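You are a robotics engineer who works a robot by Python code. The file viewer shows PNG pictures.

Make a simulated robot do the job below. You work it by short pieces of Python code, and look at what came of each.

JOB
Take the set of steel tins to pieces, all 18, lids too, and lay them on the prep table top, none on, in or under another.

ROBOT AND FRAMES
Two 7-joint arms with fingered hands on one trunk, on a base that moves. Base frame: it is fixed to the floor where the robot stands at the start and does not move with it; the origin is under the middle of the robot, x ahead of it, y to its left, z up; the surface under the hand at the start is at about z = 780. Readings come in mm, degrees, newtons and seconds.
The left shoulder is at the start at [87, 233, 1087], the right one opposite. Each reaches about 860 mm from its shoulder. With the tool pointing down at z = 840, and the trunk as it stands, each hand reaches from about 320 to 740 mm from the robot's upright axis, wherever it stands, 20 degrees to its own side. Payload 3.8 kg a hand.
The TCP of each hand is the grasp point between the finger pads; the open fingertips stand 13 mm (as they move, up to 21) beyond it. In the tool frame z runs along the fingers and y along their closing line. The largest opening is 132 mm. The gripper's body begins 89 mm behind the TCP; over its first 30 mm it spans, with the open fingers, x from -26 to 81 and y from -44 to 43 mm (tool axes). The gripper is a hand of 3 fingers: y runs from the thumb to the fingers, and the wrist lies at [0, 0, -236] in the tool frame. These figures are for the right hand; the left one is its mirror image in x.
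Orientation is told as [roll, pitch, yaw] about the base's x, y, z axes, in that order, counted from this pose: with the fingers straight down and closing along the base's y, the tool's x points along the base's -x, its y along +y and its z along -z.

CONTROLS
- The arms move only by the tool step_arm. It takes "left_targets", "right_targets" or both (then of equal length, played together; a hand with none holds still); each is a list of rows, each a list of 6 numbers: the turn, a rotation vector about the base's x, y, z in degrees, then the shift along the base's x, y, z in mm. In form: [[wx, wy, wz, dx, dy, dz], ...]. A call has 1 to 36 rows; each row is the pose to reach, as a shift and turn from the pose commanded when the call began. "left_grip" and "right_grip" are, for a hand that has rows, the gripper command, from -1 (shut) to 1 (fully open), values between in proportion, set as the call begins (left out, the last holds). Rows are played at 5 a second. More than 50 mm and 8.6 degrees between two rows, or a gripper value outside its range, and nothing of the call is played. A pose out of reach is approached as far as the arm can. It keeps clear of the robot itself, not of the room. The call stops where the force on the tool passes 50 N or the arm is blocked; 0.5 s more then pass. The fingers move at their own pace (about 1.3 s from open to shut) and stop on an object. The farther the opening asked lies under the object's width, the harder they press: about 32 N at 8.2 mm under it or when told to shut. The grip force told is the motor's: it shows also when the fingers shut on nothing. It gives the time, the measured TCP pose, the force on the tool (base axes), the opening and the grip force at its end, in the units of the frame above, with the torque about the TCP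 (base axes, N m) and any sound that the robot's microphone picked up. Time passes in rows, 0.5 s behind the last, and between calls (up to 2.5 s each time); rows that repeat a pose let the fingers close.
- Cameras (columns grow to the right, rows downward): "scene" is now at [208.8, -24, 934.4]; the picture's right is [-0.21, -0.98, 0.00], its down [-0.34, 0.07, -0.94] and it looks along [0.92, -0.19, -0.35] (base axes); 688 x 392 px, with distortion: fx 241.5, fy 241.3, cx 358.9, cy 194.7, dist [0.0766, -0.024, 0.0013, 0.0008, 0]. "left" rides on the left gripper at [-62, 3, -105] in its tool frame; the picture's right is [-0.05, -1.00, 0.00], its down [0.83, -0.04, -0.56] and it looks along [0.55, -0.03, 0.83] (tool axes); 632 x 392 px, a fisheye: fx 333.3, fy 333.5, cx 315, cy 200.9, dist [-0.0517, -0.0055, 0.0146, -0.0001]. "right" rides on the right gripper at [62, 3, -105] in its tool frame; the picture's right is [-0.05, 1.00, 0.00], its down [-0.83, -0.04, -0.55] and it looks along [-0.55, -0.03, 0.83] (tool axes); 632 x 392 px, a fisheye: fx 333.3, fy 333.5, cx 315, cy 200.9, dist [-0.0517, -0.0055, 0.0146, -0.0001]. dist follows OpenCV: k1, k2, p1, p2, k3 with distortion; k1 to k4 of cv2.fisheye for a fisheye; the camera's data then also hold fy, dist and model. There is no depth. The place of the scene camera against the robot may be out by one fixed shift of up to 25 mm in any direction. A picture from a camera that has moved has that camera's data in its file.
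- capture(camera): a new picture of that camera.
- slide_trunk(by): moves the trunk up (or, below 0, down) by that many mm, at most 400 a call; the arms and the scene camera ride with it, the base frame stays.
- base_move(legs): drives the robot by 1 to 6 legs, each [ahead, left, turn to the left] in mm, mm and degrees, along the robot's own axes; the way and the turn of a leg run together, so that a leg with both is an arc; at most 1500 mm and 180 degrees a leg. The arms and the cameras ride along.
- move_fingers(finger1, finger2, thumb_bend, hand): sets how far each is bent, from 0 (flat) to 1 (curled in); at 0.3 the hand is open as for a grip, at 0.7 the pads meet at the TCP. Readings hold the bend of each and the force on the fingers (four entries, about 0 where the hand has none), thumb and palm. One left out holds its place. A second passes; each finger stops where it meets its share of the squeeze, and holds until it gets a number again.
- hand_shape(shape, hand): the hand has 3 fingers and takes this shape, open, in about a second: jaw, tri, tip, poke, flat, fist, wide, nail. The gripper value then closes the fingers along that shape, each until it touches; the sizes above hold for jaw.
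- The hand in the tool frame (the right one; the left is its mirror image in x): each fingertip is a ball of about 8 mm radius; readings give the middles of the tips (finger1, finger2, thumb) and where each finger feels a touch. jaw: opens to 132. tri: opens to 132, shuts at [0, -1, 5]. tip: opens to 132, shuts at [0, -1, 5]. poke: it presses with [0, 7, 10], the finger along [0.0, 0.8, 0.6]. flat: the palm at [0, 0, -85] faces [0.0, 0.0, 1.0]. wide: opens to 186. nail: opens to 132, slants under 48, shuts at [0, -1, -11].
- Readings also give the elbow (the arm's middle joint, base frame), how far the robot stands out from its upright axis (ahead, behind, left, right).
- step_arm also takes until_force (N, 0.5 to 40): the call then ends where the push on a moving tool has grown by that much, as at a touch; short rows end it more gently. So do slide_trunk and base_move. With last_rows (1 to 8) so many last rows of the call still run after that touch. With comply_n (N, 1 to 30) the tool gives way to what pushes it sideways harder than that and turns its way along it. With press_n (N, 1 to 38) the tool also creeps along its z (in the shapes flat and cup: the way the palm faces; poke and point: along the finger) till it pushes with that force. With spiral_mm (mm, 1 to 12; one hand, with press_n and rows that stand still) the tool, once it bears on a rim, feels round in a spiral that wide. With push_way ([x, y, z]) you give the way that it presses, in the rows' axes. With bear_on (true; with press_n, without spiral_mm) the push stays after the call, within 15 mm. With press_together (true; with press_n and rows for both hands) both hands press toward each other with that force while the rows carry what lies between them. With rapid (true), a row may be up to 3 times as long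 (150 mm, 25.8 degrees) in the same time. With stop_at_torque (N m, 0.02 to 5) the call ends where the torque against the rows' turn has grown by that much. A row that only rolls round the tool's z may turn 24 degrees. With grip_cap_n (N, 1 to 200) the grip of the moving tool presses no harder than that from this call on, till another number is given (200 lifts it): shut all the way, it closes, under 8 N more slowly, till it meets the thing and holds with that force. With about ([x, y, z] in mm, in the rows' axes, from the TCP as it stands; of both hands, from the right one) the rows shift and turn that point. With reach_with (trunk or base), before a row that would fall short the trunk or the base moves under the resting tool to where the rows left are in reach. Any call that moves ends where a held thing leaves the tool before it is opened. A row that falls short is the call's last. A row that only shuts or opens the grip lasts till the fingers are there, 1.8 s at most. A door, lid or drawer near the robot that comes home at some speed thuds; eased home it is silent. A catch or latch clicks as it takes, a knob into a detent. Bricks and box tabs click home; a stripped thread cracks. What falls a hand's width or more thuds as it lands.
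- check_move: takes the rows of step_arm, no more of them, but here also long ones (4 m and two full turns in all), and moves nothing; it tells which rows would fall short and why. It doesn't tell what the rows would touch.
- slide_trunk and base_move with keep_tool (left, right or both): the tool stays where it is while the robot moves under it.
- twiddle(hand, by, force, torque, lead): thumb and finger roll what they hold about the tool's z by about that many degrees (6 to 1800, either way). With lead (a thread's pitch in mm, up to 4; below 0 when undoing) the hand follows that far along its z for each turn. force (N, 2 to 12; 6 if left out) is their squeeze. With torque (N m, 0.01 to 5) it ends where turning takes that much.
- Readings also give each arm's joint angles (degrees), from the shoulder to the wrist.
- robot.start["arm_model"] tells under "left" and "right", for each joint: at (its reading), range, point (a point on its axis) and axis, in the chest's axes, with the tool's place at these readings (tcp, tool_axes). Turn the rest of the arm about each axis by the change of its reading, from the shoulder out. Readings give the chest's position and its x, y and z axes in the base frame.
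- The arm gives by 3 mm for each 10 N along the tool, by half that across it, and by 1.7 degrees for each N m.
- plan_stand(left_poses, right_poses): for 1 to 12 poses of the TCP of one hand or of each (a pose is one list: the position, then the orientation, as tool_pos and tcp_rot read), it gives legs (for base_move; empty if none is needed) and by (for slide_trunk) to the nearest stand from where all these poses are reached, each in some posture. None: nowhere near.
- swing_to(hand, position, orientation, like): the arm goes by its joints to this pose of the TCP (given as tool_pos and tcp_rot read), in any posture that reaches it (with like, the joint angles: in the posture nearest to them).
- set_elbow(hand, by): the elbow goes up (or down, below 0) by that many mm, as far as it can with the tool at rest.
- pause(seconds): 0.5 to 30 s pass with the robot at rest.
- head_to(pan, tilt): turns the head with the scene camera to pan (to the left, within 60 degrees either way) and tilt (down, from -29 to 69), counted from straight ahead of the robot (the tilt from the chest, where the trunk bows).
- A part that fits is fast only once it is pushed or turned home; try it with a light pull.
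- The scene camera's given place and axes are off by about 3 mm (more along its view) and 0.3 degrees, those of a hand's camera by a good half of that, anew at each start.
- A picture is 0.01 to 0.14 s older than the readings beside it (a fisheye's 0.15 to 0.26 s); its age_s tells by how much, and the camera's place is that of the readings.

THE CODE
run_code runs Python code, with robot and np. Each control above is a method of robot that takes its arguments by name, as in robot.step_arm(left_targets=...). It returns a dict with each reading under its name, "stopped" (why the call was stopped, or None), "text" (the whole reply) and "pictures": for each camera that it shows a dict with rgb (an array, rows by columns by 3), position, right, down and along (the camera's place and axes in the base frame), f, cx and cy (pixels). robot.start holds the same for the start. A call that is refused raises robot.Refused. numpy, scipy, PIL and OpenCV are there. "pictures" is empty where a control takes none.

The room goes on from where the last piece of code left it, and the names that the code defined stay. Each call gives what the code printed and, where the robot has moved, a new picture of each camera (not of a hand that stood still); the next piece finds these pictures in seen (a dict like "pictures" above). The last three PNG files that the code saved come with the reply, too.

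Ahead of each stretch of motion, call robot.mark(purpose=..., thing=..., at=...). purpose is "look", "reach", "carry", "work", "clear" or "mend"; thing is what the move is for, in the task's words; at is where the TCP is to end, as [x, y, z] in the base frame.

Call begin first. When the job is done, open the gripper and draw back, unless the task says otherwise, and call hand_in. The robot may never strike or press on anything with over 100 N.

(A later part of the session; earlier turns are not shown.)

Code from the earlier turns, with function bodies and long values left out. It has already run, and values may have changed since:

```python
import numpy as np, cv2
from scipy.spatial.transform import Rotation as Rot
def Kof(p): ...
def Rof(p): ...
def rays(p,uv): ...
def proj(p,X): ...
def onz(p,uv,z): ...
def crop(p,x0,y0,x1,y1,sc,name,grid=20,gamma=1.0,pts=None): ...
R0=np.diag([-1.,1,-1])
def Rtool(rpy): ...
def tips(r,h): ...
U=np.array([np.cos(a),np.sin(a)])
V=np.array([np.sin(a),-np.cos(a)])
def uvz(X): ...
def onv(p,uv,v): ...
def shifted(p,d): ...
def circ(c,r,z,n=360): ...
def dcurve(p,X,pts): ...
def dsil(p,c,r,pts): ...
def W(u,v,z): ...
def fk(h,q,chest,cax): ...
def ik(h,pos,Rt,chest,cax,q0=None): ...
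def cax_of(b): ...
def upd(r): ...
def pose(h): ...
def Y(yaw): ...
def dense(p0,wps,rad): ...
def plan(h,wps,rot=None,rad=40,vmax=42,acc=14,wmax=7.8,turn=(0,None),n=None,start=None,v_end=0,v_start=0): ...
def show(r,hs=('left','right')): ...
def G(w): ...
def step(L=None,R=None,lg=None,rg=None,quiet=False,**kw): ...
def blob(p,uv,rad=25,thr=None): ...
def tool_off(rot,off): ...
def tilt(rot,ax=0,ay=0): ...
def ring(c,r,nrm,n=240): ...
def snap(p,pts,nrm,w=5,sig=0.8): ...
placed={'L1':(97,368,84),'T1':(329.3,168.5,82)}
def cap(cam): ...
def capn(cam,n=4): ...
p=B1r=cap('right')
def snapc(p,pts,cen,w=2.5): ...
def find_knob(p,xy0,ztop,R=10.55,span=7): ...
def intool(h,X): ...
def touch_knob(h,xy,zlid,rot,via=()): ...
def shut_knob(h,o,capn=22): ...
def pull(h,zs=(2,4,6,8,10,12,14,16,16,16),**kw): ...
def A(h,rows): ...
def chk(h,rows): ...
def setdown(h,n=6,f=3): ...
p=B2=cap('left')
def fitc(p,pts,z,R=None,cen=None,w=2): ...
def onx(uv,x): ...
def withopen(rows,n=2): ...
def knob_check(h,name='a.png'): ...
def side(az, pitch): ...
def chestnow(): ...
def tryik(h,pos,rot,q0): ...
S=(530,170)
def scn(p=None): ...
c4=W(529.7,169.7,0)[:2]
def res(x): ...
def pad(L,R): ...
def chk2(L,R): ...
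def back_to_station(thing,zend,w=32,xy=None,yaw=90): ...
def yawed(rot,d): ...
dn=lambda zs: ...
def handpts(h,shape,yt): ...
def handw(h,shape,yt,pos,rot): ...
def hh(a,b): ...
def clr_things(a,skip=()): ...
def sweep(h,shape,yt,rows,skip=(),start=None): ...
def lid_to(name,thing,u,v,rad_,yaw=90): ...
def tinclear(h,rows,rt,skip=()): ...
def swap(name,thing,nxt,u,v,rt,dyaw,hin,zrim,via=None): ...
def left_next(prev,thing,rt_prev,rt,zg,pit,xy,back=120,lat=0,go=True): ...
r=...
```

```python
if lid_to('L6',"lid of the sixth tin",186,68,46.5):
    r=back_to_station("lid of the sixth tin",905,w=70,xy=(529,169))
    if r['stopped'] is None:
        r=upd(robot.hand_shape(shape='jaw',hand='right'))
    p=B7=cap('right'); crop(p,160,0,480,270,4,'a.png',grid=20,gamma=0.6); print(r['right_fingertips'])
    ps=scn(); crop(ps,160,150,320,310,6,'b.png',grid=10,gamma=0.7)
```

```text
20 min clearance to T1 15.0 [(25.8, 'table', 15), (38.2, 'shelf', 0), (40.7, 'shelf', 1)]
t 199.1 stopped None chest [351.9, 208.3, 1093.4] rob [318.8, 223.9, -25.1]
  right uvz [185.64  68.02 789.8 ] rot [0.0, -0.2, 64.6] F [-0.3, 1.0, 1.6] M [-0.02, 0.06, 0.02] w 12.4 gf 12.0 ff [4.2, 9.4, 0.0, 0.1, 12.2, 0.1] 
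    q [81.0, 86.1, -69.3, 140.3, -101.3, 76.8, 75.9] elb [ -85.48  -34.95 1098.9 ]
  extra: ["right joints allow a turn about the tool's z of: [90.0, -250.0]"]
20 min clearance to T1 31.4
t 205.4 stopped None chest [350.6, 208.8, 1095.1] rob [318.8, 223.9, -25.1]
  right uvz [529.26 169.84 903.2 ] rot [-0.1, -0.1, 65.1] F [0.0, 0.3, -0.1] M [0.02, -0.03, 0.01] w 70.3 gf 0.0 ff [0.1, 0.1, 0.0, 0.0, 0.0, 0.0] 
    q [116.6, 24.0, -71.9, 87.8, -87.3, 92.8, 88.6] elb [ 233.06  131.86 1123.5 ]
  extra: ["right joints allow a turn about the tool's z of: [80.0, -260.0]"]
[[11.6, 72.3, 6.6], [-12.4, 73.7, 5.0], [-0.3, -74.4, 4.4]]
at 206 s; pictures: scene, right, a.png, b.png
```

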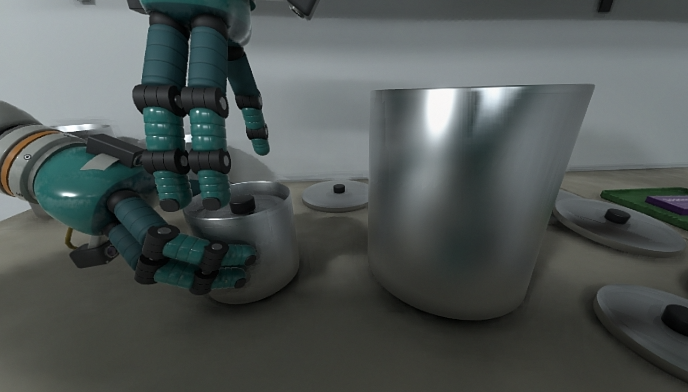

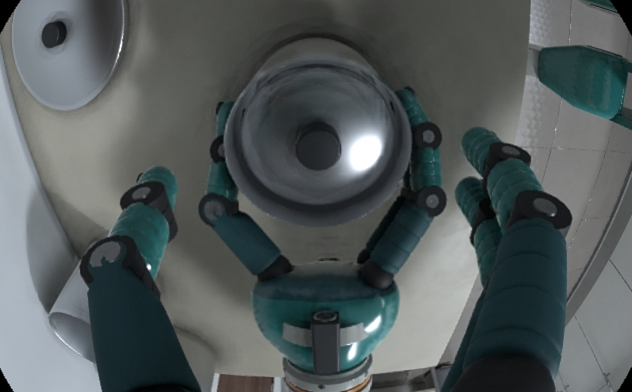

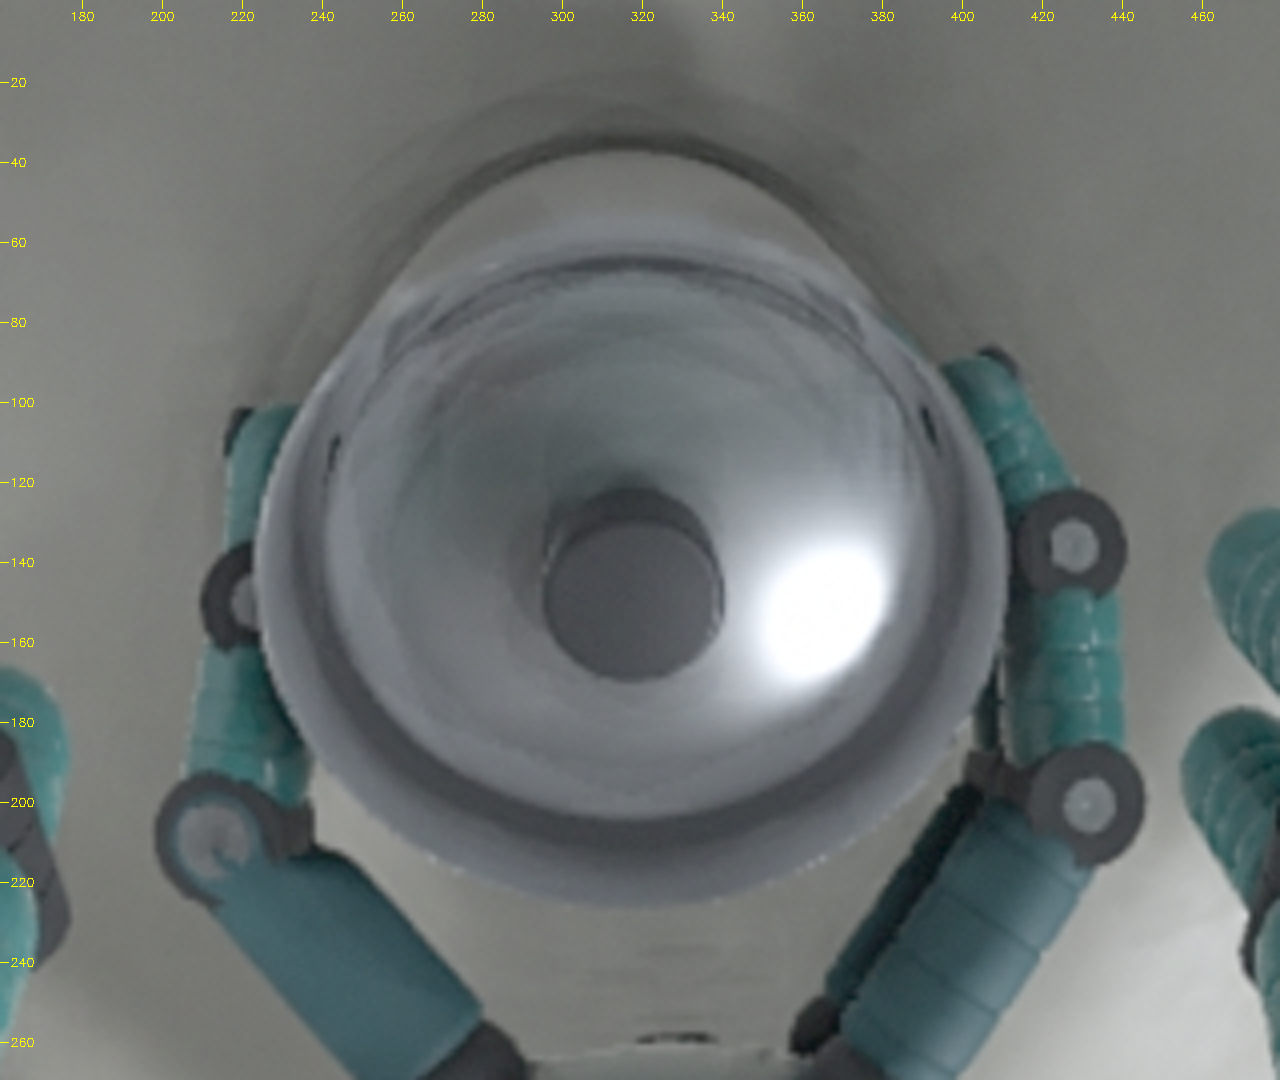

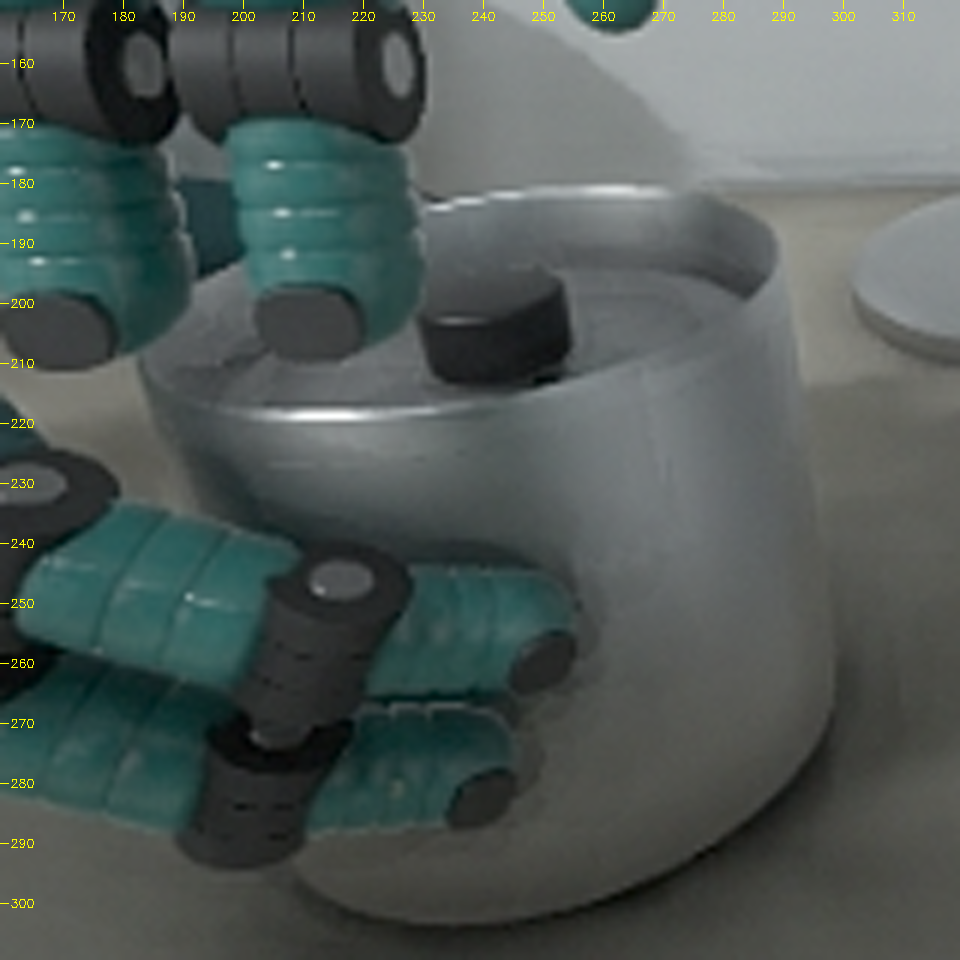

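```python
print('rim6'); fitc(p,[(222.5,142),(232,103),(262,71),(318,54),(372,71),(402,103),(411.5,142),(318,226.5),(275,218),(365,215),(232,180),(402,180)],866,w=1.2)
print('knob'); kk=fitc(p,[(295,149),(340.6,149),(317.7,170),(317.7,128.3)],866,R=10.55,w=0)
for z in (850,853): print('lid7'); fitc(p,[(240.5,135),(249,104),(275,78),(318,67),(360,79),(385,104),(393.5,135),(318,204.3),(285,198),(352,196),(254,172)],z,w=1.2)
k7,sc_=find_knob(p,c4,864.5); print(uvz(np.r_[k7,864.5]),sc_)
```

```text
rim6
  uvz [532.99 167.68 866.  ] R 45.8 res 0.59
knob
  uvz [530.86 167.54 870.29] R 10.6 res 0.16
lid7
  uvz [535.28 168.12 850.  ] R 39.6 res 0.50
lid7
  uvz [533.98 168.07 853.  ] R 38.8 res 0.50
[[533.51 167.93 864.5 ]] 0.20000000000000007
at 206 s; pictures: none, as the robot has not moved
```

```python
k7=kk[0]
tp,tr=pose('right')
gR=np.r_[k7,tp[2]-45+15+6]-tool_off(Y(90),[0,0.8,0])
robot.mark(purpose="reach",thing="seventh tin",at=list(gR-[0,0,6]))
rows=plan('right',[gR],rot=Y(90),acc=4); rows=np.r_[rows[-1:]*[1,1,1,1,1,0]*np.array([[.3],[.6],[.9],[1],[1]]),rows*[0,0,0,0,0,1]+rows[-1]*[1,1,1,1,1,0]]
r=step(R=rows,rg=G(27)); print(r['right_fingertips'])
r=step(R=dn((2.5,5,7.5,10,12)),until_force=2.5); print(r['right_fingertips'])
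p=cap('right'); crop(p,220,100,420,260,5,'a.png',grid=10,gamma=0.6)
ps=scn(); crop(ps,160,130,320,290,6,'b.png',grid=10,gamma=0.7)
```

```text
t 208.8 stopped None chest [350.6, 208.8, 1095.1] rob [318.8, 223.9, -25.1]
  right uvz [529.71 168.42 878.3 ] rot [-0.2, 0.4, 65.2] F [0.1, 0.4, 0.4] M [0.01, 0.0, 0.01] w 26.8 gf 0.1 ff [0.0, 0.0, 0.0, 0.1, 0.0, 0.1] 
    q [114.8, 23.1, -73.6, 87.8, -89.2, 91.2, 89.0] elb [ 231.91  129.86 1110.1 ]
  extra: ["right joints allow a turn about the tool's z of: [80.0, -260.0]"]
[[11.9, 20.7, 5.0], [-12.0, 20.4, 5.0], [-0.1, -22.8, 3.2]]
t 210.5 stopped stopped in row 5 (right hand): the force on the tool changed by as much as was asked; the commanded pose now lies on the row's line, as far along as the tool got chest [350.5, 208.8, 1095.1] rob [318.8, 224.0, -25.1]
  right uvz [530.76 167.37 868.9 ] rot [-0.3, 0.4, 65.2] F [-0.1, 0.4, 0.5] M [-0.04, -0.01, 0.01] w 27.2 gf 0.1 ff [0.1, 0.0, 0.1, 0.0, 0.4, 0.1] 
    q [114.0, 22.8, -74.3, 87.9, -90.1, 90.5, 89.0] elb [ 233.83  133.04 1104.8 ]
  extra: ["right joints allow a turn about the tool's z of: [80.0, -260.0]", "stopped in row 5 (right hand): the force on the tool changed by as much as was asked; the commanded pose now lies on the row's line, as far along as the tool got"]
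[[12.5, 22.1, 4.7], [-11.2, 21.1, 4.0], [-0.1, -22.8, 3.2]]
at 211 s; pictures: scene, right, a.png, b.png
```

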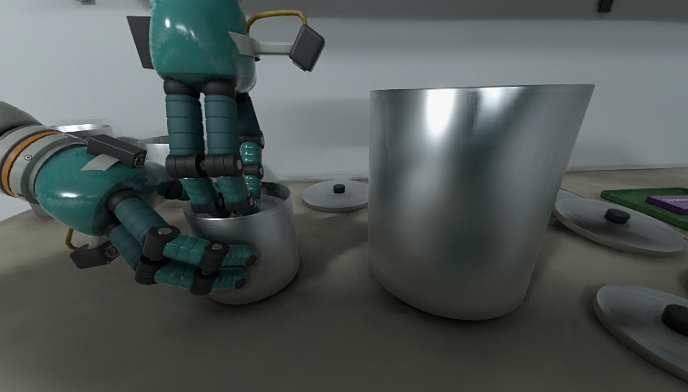

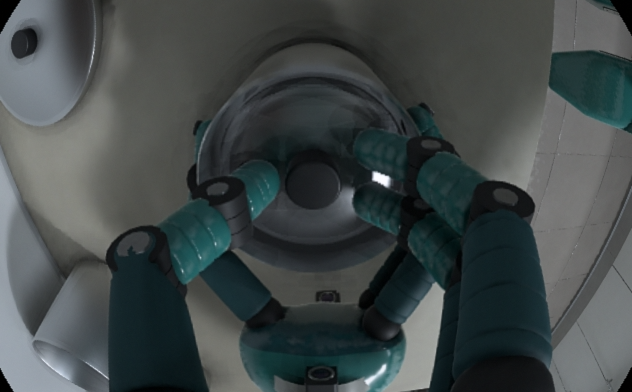

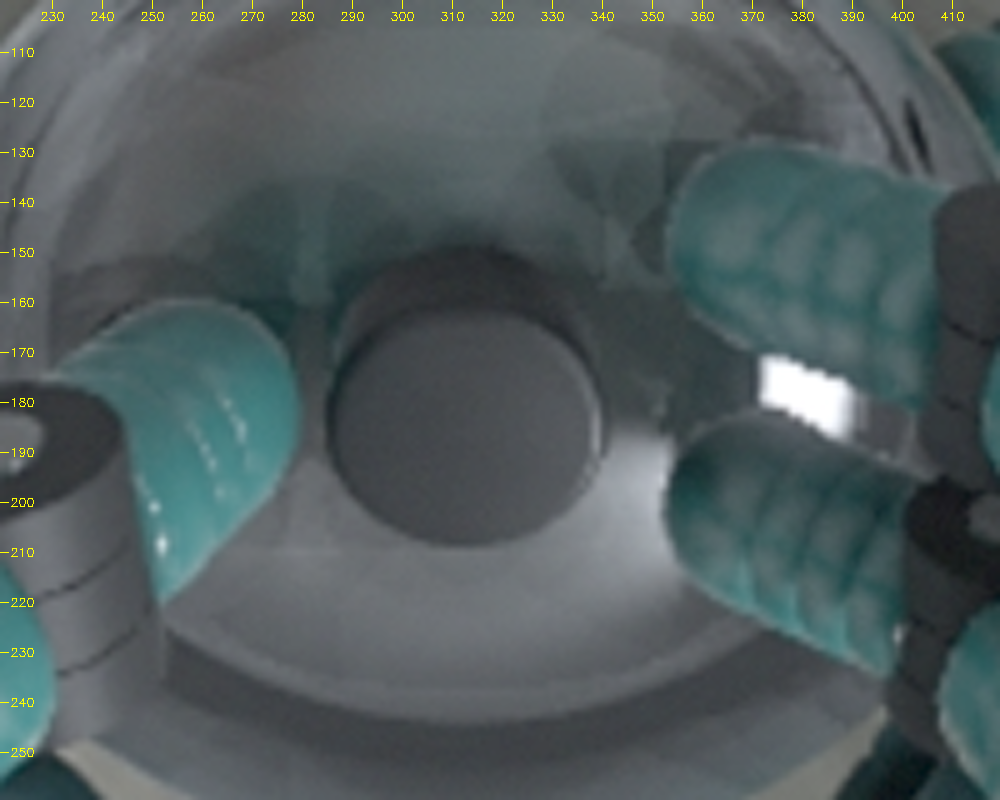

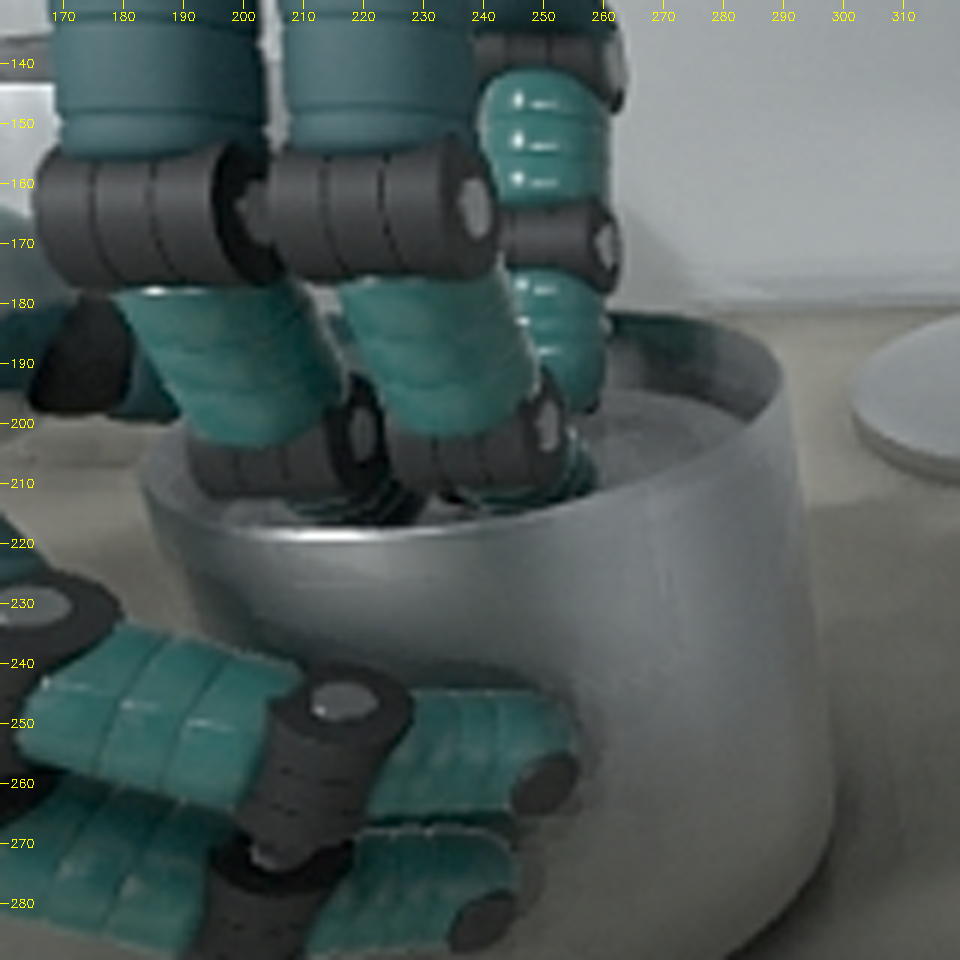

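```python
r=shut_knob('right',np.array([-2.2,-1.2]),8)
robot.mark(purpose="carry",thing="seventh tin",at=[*k7,884])
if r['right_grasp_force']>5:
    r=pull('right',zs=(1.5,3.5,6,9,12,14,15))
p=cap('right'); crop(p,220,100,420,260,5,'a.png',grid=10,gamma=0.6)
```

```text
t 212.4 stopped None chest [350.4, 208.8, 1095.1] rob [318.8, 223.9, -25.1]
  right uvz [533.97 167.86 868.2 ] rot [-0.2, 0.4, 65.2] F [0.2, -0.8, 2.4] M [0.02, 0.0, 0.01] w 14.1 gf 8.0 ff [2.3, 4.9, 0.1, 0.0, 6.9, 0.1] 
    q [114.0, 22.5, -74.3, 87.3, -90.1, 90.4, 88.8] elb [ 236.7   132.81 1101.4 ]
  extra: ["right joints allow a turn about the tool's z of: [80.0, -260.0]"]
[[12.2, 10.5, 4.9], [-12.2, 13.8, 5.4], [-0.1, -17.2, 4.5]] [863.35 862.67 863.76]
t 214.3 stopped None chest [350.6, 208.8, 1095.1] rob [318.8, 223.9, -25.1]
  right uvz [533.31 169.28 882.9 ] rot [-0.1, 0.5, 65.2] F [-0.2, 0.6, -1.9] M [0.03, -0.01, 0.0] w 14.1 gf 7.7 ff [2.9, 3.7, 0.0, 0.1, 6.0, 0.0] 
    q [115.2, 22.8, -73.4, 87.2, -88.9, 91.5, 88.7] elb [ 237.56  130.86 1112.8 ]
  extra: ["right joints allow a turn about the tool's z of: [80.0, -260.0]"]
[[12.2, 10.5, 4.9], [-12.2, 13.8, 5.4], [-0.1, -17.2, 4.5]]
at 214 s; pictures: scene, right, a.png
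```

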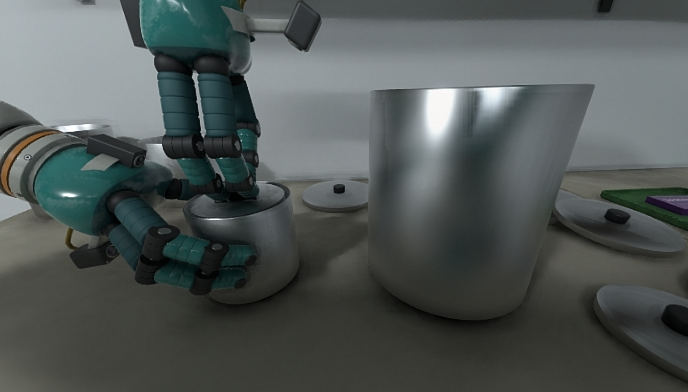

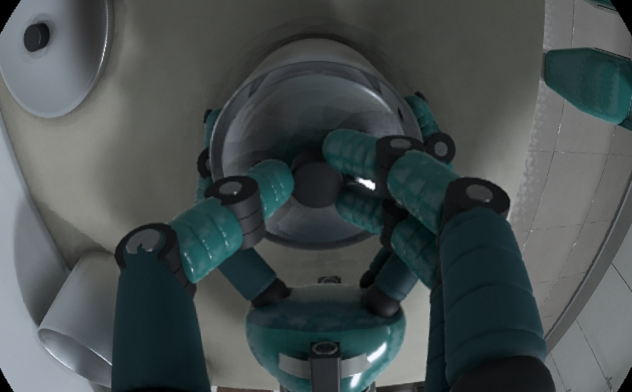

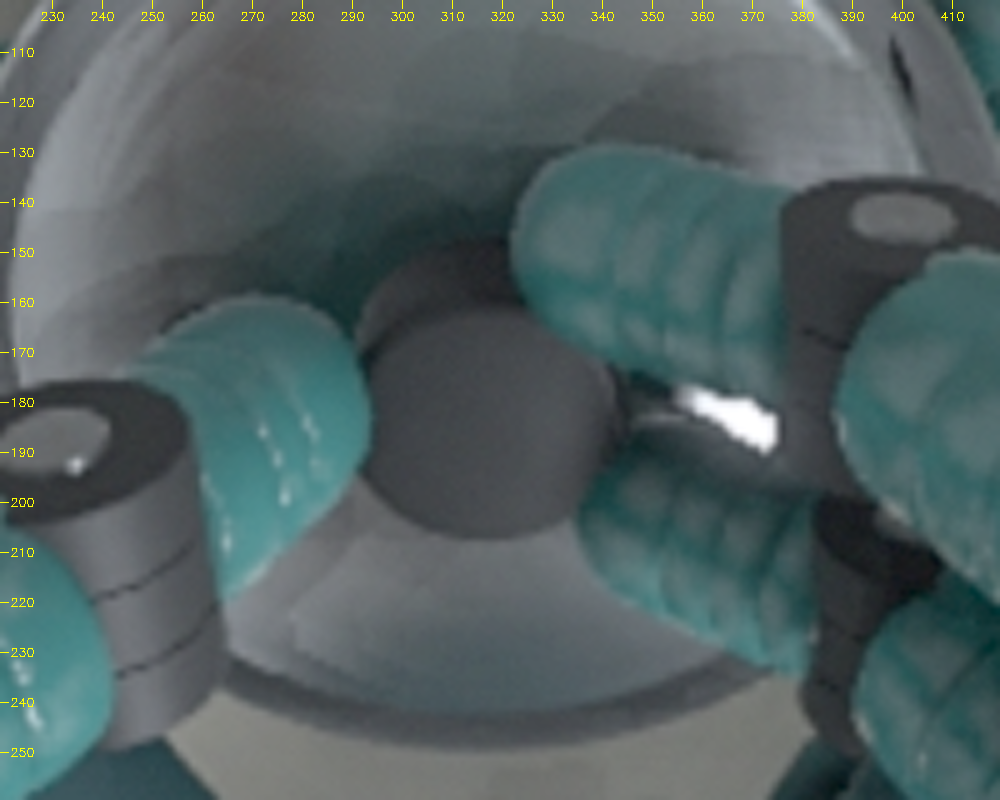

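```python
r=swap('T6',"sixth tin","seventh tin",572,398,44.3,72,86,867,via=(615,260))
print(r['right_fingertips'])
```

```text
15 [(11.8, 'T5', 11), (13.3, 'T5', 12), (13.3, 'T5', 10)] 21.336462649244865
t 216.2 stopped None chest [350.6, 208.8, 1095.1] rob [318.8, 223.9, -25.1]
  right uvz [531.49 168.47 992.  ] rot [-0.1, 0.5, 65.2] F [0.0, -0.7, -2.6] M [0.03, 0.0, -0.03] w 14.4 gf 8.0 ff [2.8, 4.1, 0.0, 0.0, 6.3, 0.0] 
    q [124.6, 24.2, -66.7, 82.9, -80.5, 100.2, 87.1] elb [ 238.87  123.96 1169.3 ]
  extra: ["right joints allow a turn about the tool's z of: [120.0, -260.0]"]
t 219.8 stopped None chest [350.5, 207.9, 1096.8] rob [318.8, 223.9, -25.1]
  left uvz [572.04 398.81 833.1 ] rot [0.8, 63.2, 137.5] F [-0.3, 0.8, -2.0] M [0.0, 0.03, 0.02] w 77.9 gf 25.1 ff [12.5, 13.0, 0.0, 0.1, 25.0, 0.0] 
    q [108.8, 62.0, -111.6, 106.0, -3.7, -42.7, 27.6] elb [ 845.04   82.5  1122.6 ]
  right uvz [530.89 170.95 871.  ] rot [-0.1, 0.5, 65.2] F [0.6, -0.1, -1.2] M [0.02, 0.02, -0.02] w 14.4 gf 7.8 ff [2.7, 4.2, 0.0, 0.0, 6.2, 0.0] 
    q [113.9, 22.7, -74.3, 87.0, -90.0, 90.4, 88.3] elb [ 232.96  130.69 1106.9 ]
  extra: ["left joints allow a turn about the tool's z of: [230.0, -300.0]", "right joints allow a turn about the tool's z of: [80.0, -260.0]"]
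t 220.8 stopped None chest [349.3, 207.3, 1096.1] rob [318.8, 223.9, -25.1]
  left uvz [571.64 398.67 827.7 ] rot [0.9, 63.3, 137.6] F [0.2, -0.5, 3.4] M [-0.09, 0.06, -0.01] w 77.9 gf 24.9 ff [12.5, 12.9, 0.0, 0.0, 25.1, 0.1] 
    q [107.6, 61.7, -111.1, 105.4, -4.8, -42.7, 28.1] elb [ 841.17   81.54 1117.2 ]
  right uvz [530.35 170.98 865.8 ] rot [-0.3, 0.2, 65.1] F [-1.4, -0.9, 6.1] M [-0.03, -0.05, -0.03] w 14.5 gf 7.6 ff [5.6, 5.1, 0.0, 0.0, 9.9, 0.0] 
    q [113.4, 22.5, -74.6, 87.0, -90.6, 89.9, 88.3] elb [ 234.69  131.1  1102.3 ]
  extra: ["left joints allow a turn about the tool's z of: [230.0, -300.0]", "right joints allow a turn about the tool's z of: [80.0, -260.0]"]
[[12.2, 10.5, 4.9], [-12.2, 13.8, 5.4], [-0.1, -17.2, 4.5]]
at 221 s; pictures: scene, right, left
```

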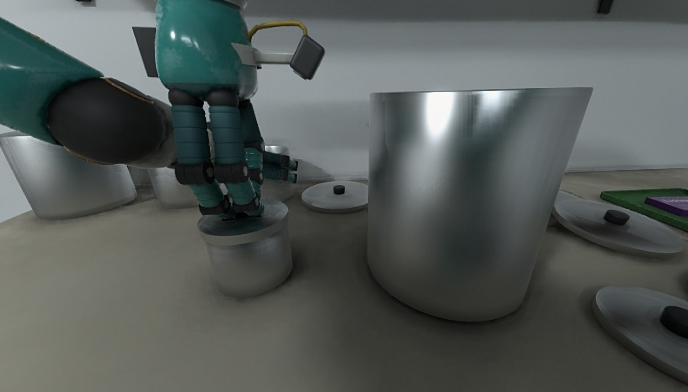

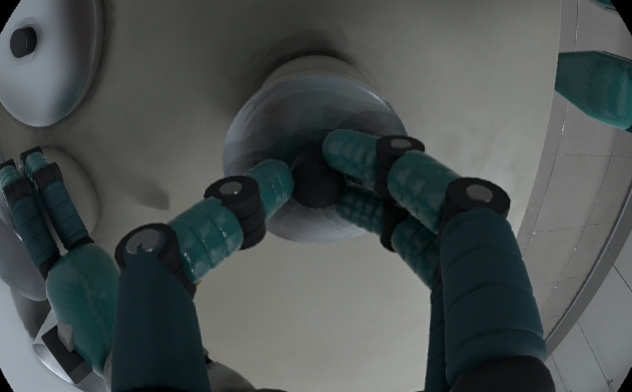

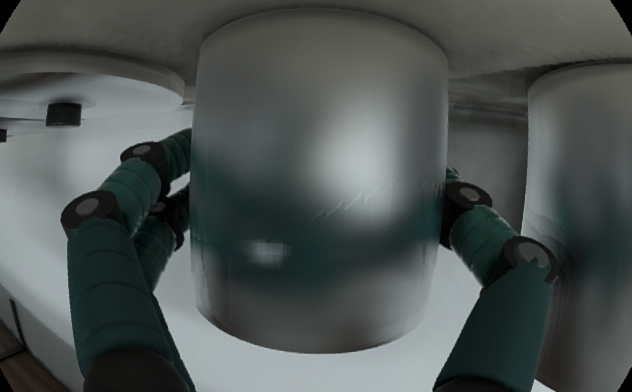

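```python
def left_next(prev,thing,rt_prev,rt,zg,pit,xy,back=120,lat=0,go=True,rshape='jaw',mid=None):
    rsn=side(-90,pit); zn=(rsn.as_matrix()@R0)[:,2]
    tpL,trL=pose('left'); M=trL.as_matrix()@R0; zl=M[:,2]; yl=M[:,1]
    gL=np.r_[xy,zg]; w0=2*rt_prev+12; w1=2*rt+24
    Lr=plan('left',[tpL-zl*45+yl*lat*.08,tpL-zl*back+yl*lat]+([mid] if mid is not None else [])+[gL-zn*125,gL],rot=rsn,rad=[20,35,45,45],turn=(1,3+(mid is not None)),acc=13,vmax=42)
    sw=sweep('left','jaw',max(w0,w1)/2+8,Lr[2:]); a=handw('right',rshape,13,*pose('right'))
    hhm=[hh(a,handw('left','jaw',max(w0,w1)/2+8,tpL+r_[3:],Rot.from_rotvec(np.radians(r_[:3]))*trL)) for r_ in Lr]
    print(len(Lr),sw,'hands',round(min(hhm),1),np.argmin(hhm)); 
    if not go: return
    assert sw[0][0]>5 and min(hhm)>5 and chk('left',Lr)
    robot.mark(purpose="clear",thing=prev,at=list(tpL))
    r=step(L=np.zeros((1,6)),lg=G(w0),quiet=True)
    robot.mark(purpose="reach",thing=thing,at=list(gL))
    r=step(L=Lr,lg=G(max(w0,w1)),quiet=True); assert r['stopped'] is None, r['text']
    r=step(L=np.zeros((1,6)),lg=-1,grip_cap_n=22); print(r['left_fingertips']); show(r,['right']); return r
xy7=W(531.5,171,0)[:2]
for lat,back,mid in ((0,110,None),(15,110,None),(0,100,W(650,235,890)),(10,90,W(650,240,890))): left_next("sixth tin","seventh tin",44.3,36.5,816,32,xy7,lat=lat,back=back,mid=mid,go=False)
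```

```text
18 [(11.6, 'T5', 0), (13.1, 'T5', 1), (14.9, 'table', 15)] hands 21.4 17
18 [(14.3, 'T5', 0), (14.9, 'table', 15), (17.3, 'T6', 1)] hands 16.7 7
18 [(11.6, 'T5', 0), (13.3, 'T5', 1), (14.9, 'table', 15)] hands 21.4 17
18 [(13.8, 'T5', 0), (14.9, 'table', 15), (18.0, 'table', 14)] hands 21.4 17
at 221 s; pictures: none, as the robot has not moved
```

```python
r=left_next("sixth tin","seventh tin",44.3,36.5,816,32,xy7,lat=8,back=105)
if r['left_grasp_force']>15:
    robot.mark(purpose="work",thing="lid of the seventh tin",at=list(pose('right')[0]+[0,0,20]))
    r=step(R=np.zeros((3,6)),rg=-1,grip_cap_n=18); print(r['right_fingertips'])
    r=pull('right',zs=(2,4,6,8,9,9))
```

```text
18 [(13.1, 'T5', 0), (14.9, 'table', 15), (16.6, 'T5', 1)] hands 21.1 7
t 229.1 stopped None chest [350.1, 209.1, 1096.9] rob [318.8, 223.9, -25.1]
  left uvz [532.3  170.19 814.1 ] rot [-0.6, 57.8, 64.9] F [-0.5, -0.3, 0.9] M [0.02, -0.02, 0.08] w 65.7 gf 22.5 ff [10.2, 10.7, 0.0, 0.0, 20.4, 0.1] 
    q [76.9, 78.6, -75.8, 111.9, -37.2, 31.6, 6.8] elb [ 939.45   -9.63 1065.2 ]
  extra: ["left joints allow a turn about the tool's z of: [200.0, -230.0]"]
[[-11.9, 39.7, 4.3], [11.7, 38.8, 5.3], [-0.1, -42.9, 3.4]]
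t 229.1 stopped None chest [350.1, 209.1, 1096.9] rob [318.8, 223.9, -25.1]
  right uvz [530.36 170.76 865.9 ] rot [-0.3, -0.1, 65.1] F [0.6, 0.0, 8.9] M [0.04, -0.08, -0.02] w 13.5 gf 8.3 ff [3.5, 8.7, 0.0, 0.0, 12.3, 0.0] 
    q [113.6, 22.6, -74.6, 87.1, -90.6, 89.7, 88.4] elb [ 236.42  131.73 1104.2 ]
  extra: ["left joints allow a turn about the tool's z of: [200.0, -230.0]"]
t 229.8 stopped None chest [350.2, 209.0, 1096.9] rob [318.8, 223.9, -25.1]
  right uvz [530.22 170.94 865.4 ] rot [-0.3, 0.0, 65.1] F [2.3, -0.2, 9.1] M [0.02, -0.06, 0.03] w 14.4 gf 18.0 ff [7.3, 11.7, 0.0, 0.0, 19.6, 0.0] 
    q [113.6, 22.6, -74.6, 87.0, -90.6, 89.7, 88.3] elb [ 235.62  133.09 1104.6 ]
  extra: ["right joints allow a turn about the tool's z of: [80.0, -260.0]"]
[[11.9, 9.1, 3.9], [-12.0, 12.9, 3.9], [-0.1, -17.4, 3.8]]
t 231.3 stopped None chest [350.7, 208.5, 1096.4] rob [318.8, 223.9, -25.1]
  right uvz [530.54 170.45 867.4 ] rot [-0.2, 0.5, 65.1] F [3.1, -1.2, -7.5] M [-0.04, 0.01, 0.05] w 13.3 gf 18.0 ff [6.9, 9.7, 0.1, 0.0, 14.4, 0.0] 
    q [113.9, 22.6, -74.5, 86.9, -90.1, 90.3, 88.3] elb [ 234.97  130.75 1105.8 ]
  extra: ["right joints allow a turn about the tool's z of: [80.0, -260.0]"]
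[[12.6, 7.8, 4.3], [-12.1, 13.8, 4.9], [-0.3, -17.3, 3.8]]
at 231 s; pictures: scene, right, left
```

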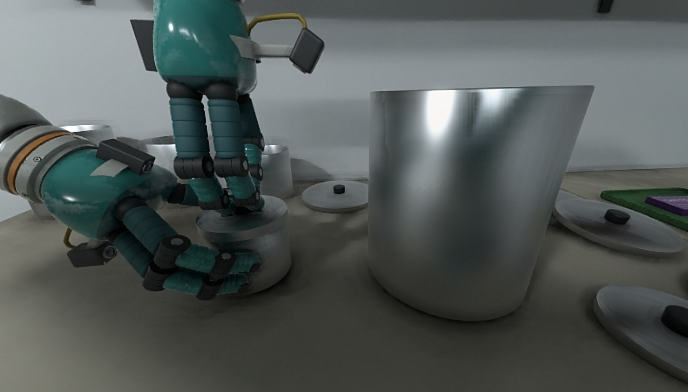

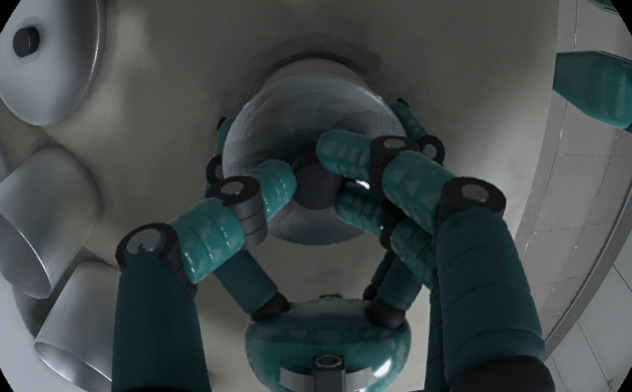

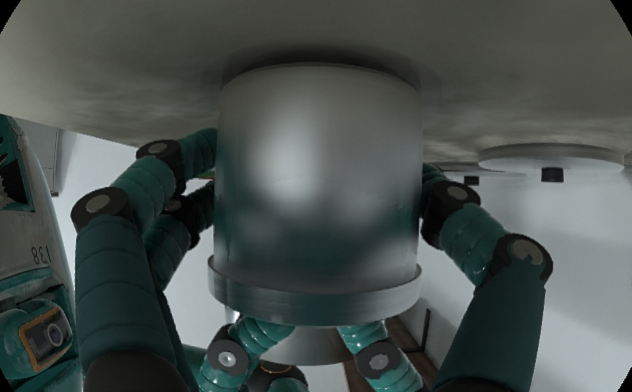

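```python
d=np.r_[U*1.2+V*0.8,0]
rows=np.array([[0,0,0,*(d*f_+[0,0,z])] for f_,z in ((1,1.5),(1,3.5),(1,5.5),(1,8),(1,11),(1,14),(1,16))])
r=step(R=rows); print(r['right_fingertips'])
```

```text
t 233.0 stopped None chest [350.6, 208.6, 1096.4] rob [318.8, 223.9, -25.1]
  right uvz [532.47 170.55 887.9 ] rot [-0.2, 0.4, 65.1] F [-0.7, 0.4, -0.8] M [-0.03, 0.03, -0.01] w 12.6 gf 18.0 ff [8.4, 11.1, 0.0, 0.0, 14.8, 0.0] 
    q [115.6, 22.8, -73.2, 86.6, -88.5, 91.8, 88.2] elb [ 237.77  131.54 1115.7 ]
  extra: ["right joints allow a turn about the tool's z of: [80.0, -260.0]", 'heard: pop']
[[12.6, 7.8, 4.3], [-12.1, 13.8, 4.9], [-0.6, -16.3, 3.6]]
at 233 s; pictures: scene, right
```

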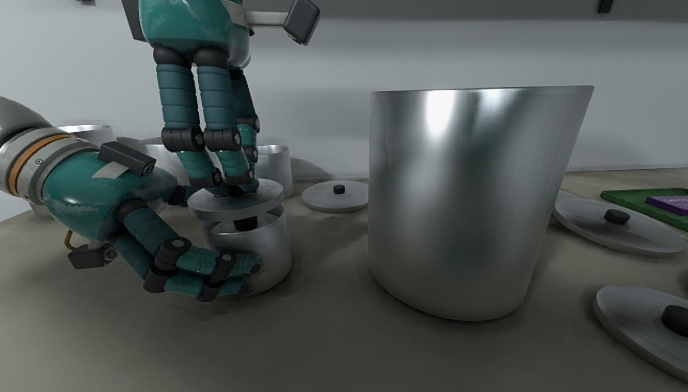

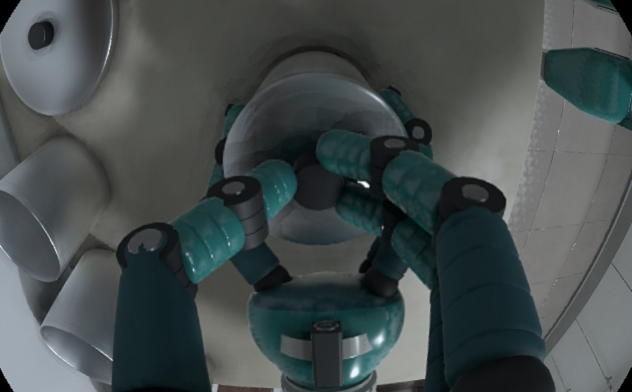

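```python
def lid_to(name,thing,u,v,rad_,yaw=90,zt=805.5):
    tp,tr=pose('right'); u0,v0,z0=uvz(tp)[0]; g=W(u,v,zt)
    vv=min(v,178); um=min(u,215-rad_)
    rows=plan('right',[W(u0-5,v0,1010),W(um+8,(vv+v0)/2,1010),W(um,vv,885),g+[0,0,40],g+[0,0,7]],rot=Y(yaw),rad=[40,60,40,20],acc=15,vmax=46)
    q=uvz(tp+rows[:,3:]); gap=np.hypot(q[:,0]-330,q[:,1]-170)-82-rad_; cl=np.maximum(gap,q[:,2]-26-960)
    sw=sweep('right','jaw',13,rows[3:-1]); print(len(rows),'min clearance to T1',cl.min().round(1),sw); assert cl.min()>10 and sw[0][0]>8
    assert chk('right',rows)
    robot.mark(purpose="carry",thing=thing,at=list(g))
    r=step(R=rows,grip_cap_n=8,quiet=True)
    if r['stopped'] is not None: show(r); return False
    dz=r['right_tool_pos'][2]-zt
    r=step(R=dn(np.array([.35,.65,.9,1])*dz))
    if abs(r['right_contact_force'][2])>12: return False
    placed[name]=(*uvz(r['right_tool_pos'])[0,:2],rad_); return True
def back_to_station(thing,zend,w=32,xy=None,yaw=90):
    tp,tr=pose('right'); u0,v0,z0=uvz(tp)[0]; xy=S if xy is None else xy
    rows=plan('right',[W(u0-3,v0-3,z0+45),W(175,175,930),W(190,170,1015),W(xy[0]-25,xy[1],1010),W(*xy,zend)],rot=Y(yaw),rad=[25,40,60,60],acc=15,vmax=46)
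    sw=sweep('right','jaw',26,rows[2:]); print(len(rows),sw); assert sw[0][0]>8
    assert chk('right',rows)
    robot.mark(purpose="clear",thing=thing,at=list(tp))
    r=step(R=np.zeros((1,6)),rg=G(36),quiet=True)
    robot.mark(purpose="reach",thing="next tin's lid",at=list(W(*xy,zend)))
    return step(R=rows,rg=G(w))
if lid_to('L7',"lid of the seventh tin",196,250,38):
    r=back_to_station("lid of the seventh tin",882,w=25,xy=(532,170.5))
    p=B8=cap('right'); crop(p,200,40,440,250,5,'a.png',grid=20,gamma=0.6); print(r['right_fingertips'])
    ps=scn(); crop(ps,170,160,320,310,6,'b.png',grid=10,gamma=0.7)
```

```text
21 min clearance to T1 11.2 [(26.5, 'table', 16), (29.5, 'T1', 14), (30.2, 'T1', 13)]
t 238.8 stopped None chest [351.2, 208.5, 1096.0] rob [318.8, 223.9, -25.1]
  right uvz [197.65 252.09 812.9 ] rot [-0.8, 0.2, 65.2] F [-1.1, 2.3, 15.7] M [-0.18, -0.12, 0.01] w 14.0 gf 8.3 ff [7.0, 7.1, 0.0, 0.0, 20.7, 0.0] 
    q [92.0, 68.1, -69.1, 100.6, -93.8, 83.2, 53.2] elb [ -23.46   49.78 1082.5 ]
  extra: ["right joints allow a turn about the tool's z of: [120.0, -220.0]"]
at 239 s; pictures: scene, right
```

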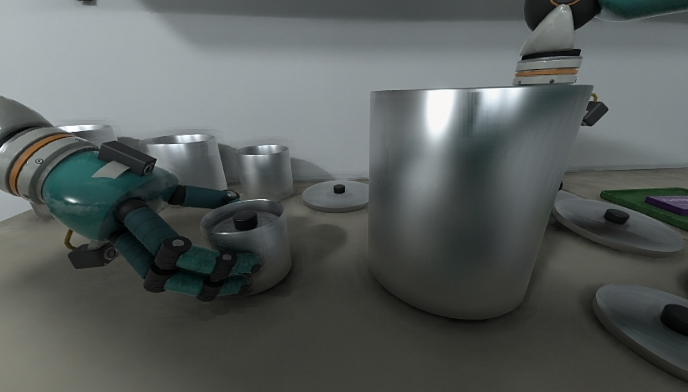

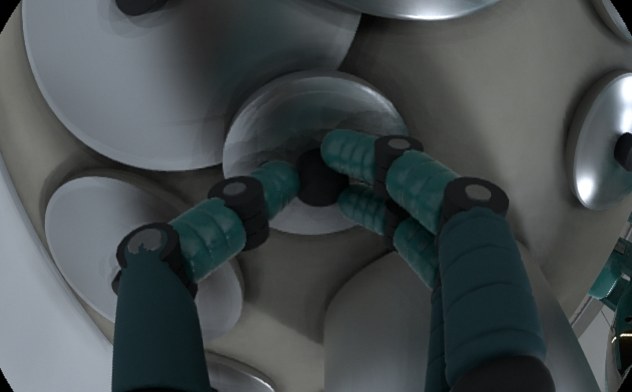

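```python
robot.mark(purpose="mend",thing="lid of the seventh tin",at=list(pose('right')[0]+[0,0,10]))
r=step(R=np.array([[0,0,0,0,0,z] for z in (4,10,14,15)],float)); print(r['right_fingertips'])
p=cap('right')
pts=np.concatenate([proj(p,circ(W(u,v,0)[:2],r_,790.5 if k[0]=='L' else 780,60)) for k,(u,v,r_) in placed.items()])
crop(p,0,0,632,392,2.2,'a.png',grid=20,gamma=0.7,pts=pts)
print(placed)
```

```text
t 240.1 stopped None chest [351.1, 208.3, 1095.5] rob [318.8, 223.9, -25.1]
  right uvz [196.22 250.66 819.3 ] rot [0.0, 0.2, 65.2] F [0.5, -0.5, -0.1] M [0.03, -0.01, 0.02] w 12.2 gf 7.8 ff [0.8, 3.1, 0.0, 0.0, 3.0, 0.1] 
    q [92.6, 68.5, -68.7, 100.5, -92.5, 84.4, 52.9] elb [ -23.27   49.25 1084.7 ]
  extra: ["right joints allow a turn about the tool's z of: [120.0, -220.0]"]
[[11.4, 7.9, 3.9], [-11.4, 12.6, 4.8], [-0.2, -16.4, 2.6]]
{'L1': (97, 368, 84), 'T1': (329.3, 168.5, 82), 'L2': (274.5, 379, 77.5), 'L3': (439.5, 369, 70), 'L4': (np.float64(77.07336948363843), np.float64(206.69290194982153), 61), 'T4': (862, 388, 59), 'L5': (np.float64(71.44029396523834), np.float64(72.28011066787546), 54), 'T5': (np.float64(708.6080865246228), np.float64(399.4551160166968), 51.5), 'L6': (np.float64(185.63875476148468), np.float64(68.01847345100711), 46.5), 'T6': (np.float64(571.6417523514805), np.float64(398.66562049984765), 44.3)}
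at 240 s; pictures: scene, right, a.png
```

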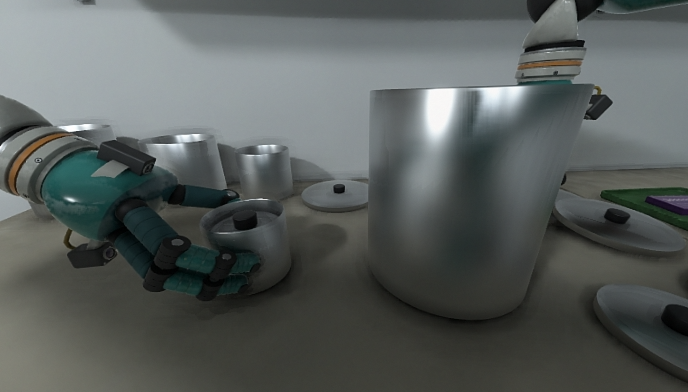

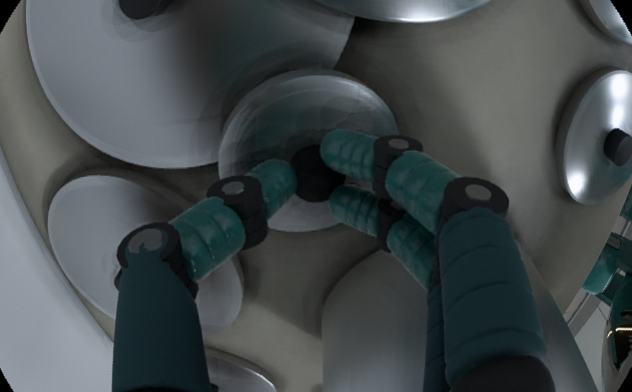

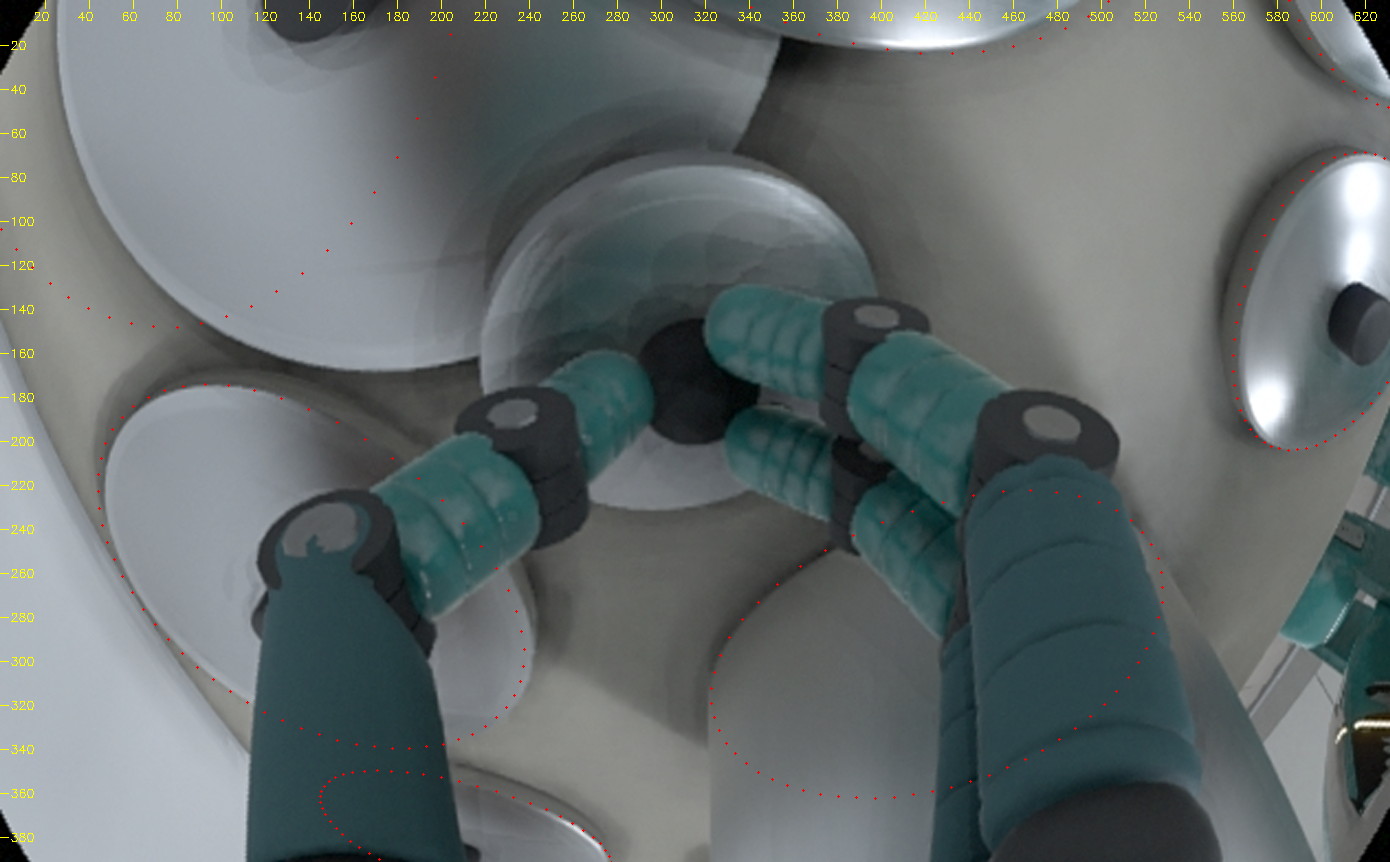

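```python
print('L1 now'); L1f=fitc(p,[(26,15),(35,70),(60,115),(110,155),(170,168),(210,164),(345,45),(353,22)],790.5,w=2)
print('L1 knob at t=72 (left cam)',uvz(onz(B2,[(262,278)],803)), 'at t=51',uvz(onz(B1r,[(61,101)],803)))
print('L1 now knob',uvz(onz(p,[(138,3)],797)))
print('L4 edge',uvz(onz(p,[(355,14),(385,20),(420,22),(460,15),(490,3)],790.5)))
crop(p,300,0,520,90,6,'a.png',grid=20,gamma=0.6)
ps=scn(); 
pts=np.concatenate([proj(ps,circ(W(*placed[k][:2],0)[:2],placed[k][2],790.5,60)) for k in ('L4','L6')]+[proj(ps,circ(L1f[0],84,790.5,60))])
crop(ps,530,150,688,270,8,'b.png',grid=10,gamma=0.6,pts=pts)
crop(B2,170,220,420,340,5,'c.png',grid=10,gamma=0.6,pts=np.r_[proj(B2,circ(L1f[0],84,790.5,90)),proj(B2,circ(W(100,368,0)[:2],84,790.5,30))])
```

```text
L1 now
  uvz [113.9  312.74 790.5 ] R 84.5 res 0.32
L1 knob at t=72 (left cam) [[114.06 308.72 803.  ]] at t=51 [[103.75 367.27 803.  ]]
L1 now knob [[117.54 317.04 797.  ]]
L4 edge [[135.09 231.13 790.5 ]
 [137.36 219.3  790.5 ]
 [137.3  204.78 790.5 ]
 [132.23 186.88 790.5 ]
 [124.35 172.2  790.5 ]]
at 240 s; pictures: a.png, b.png, c.png
```

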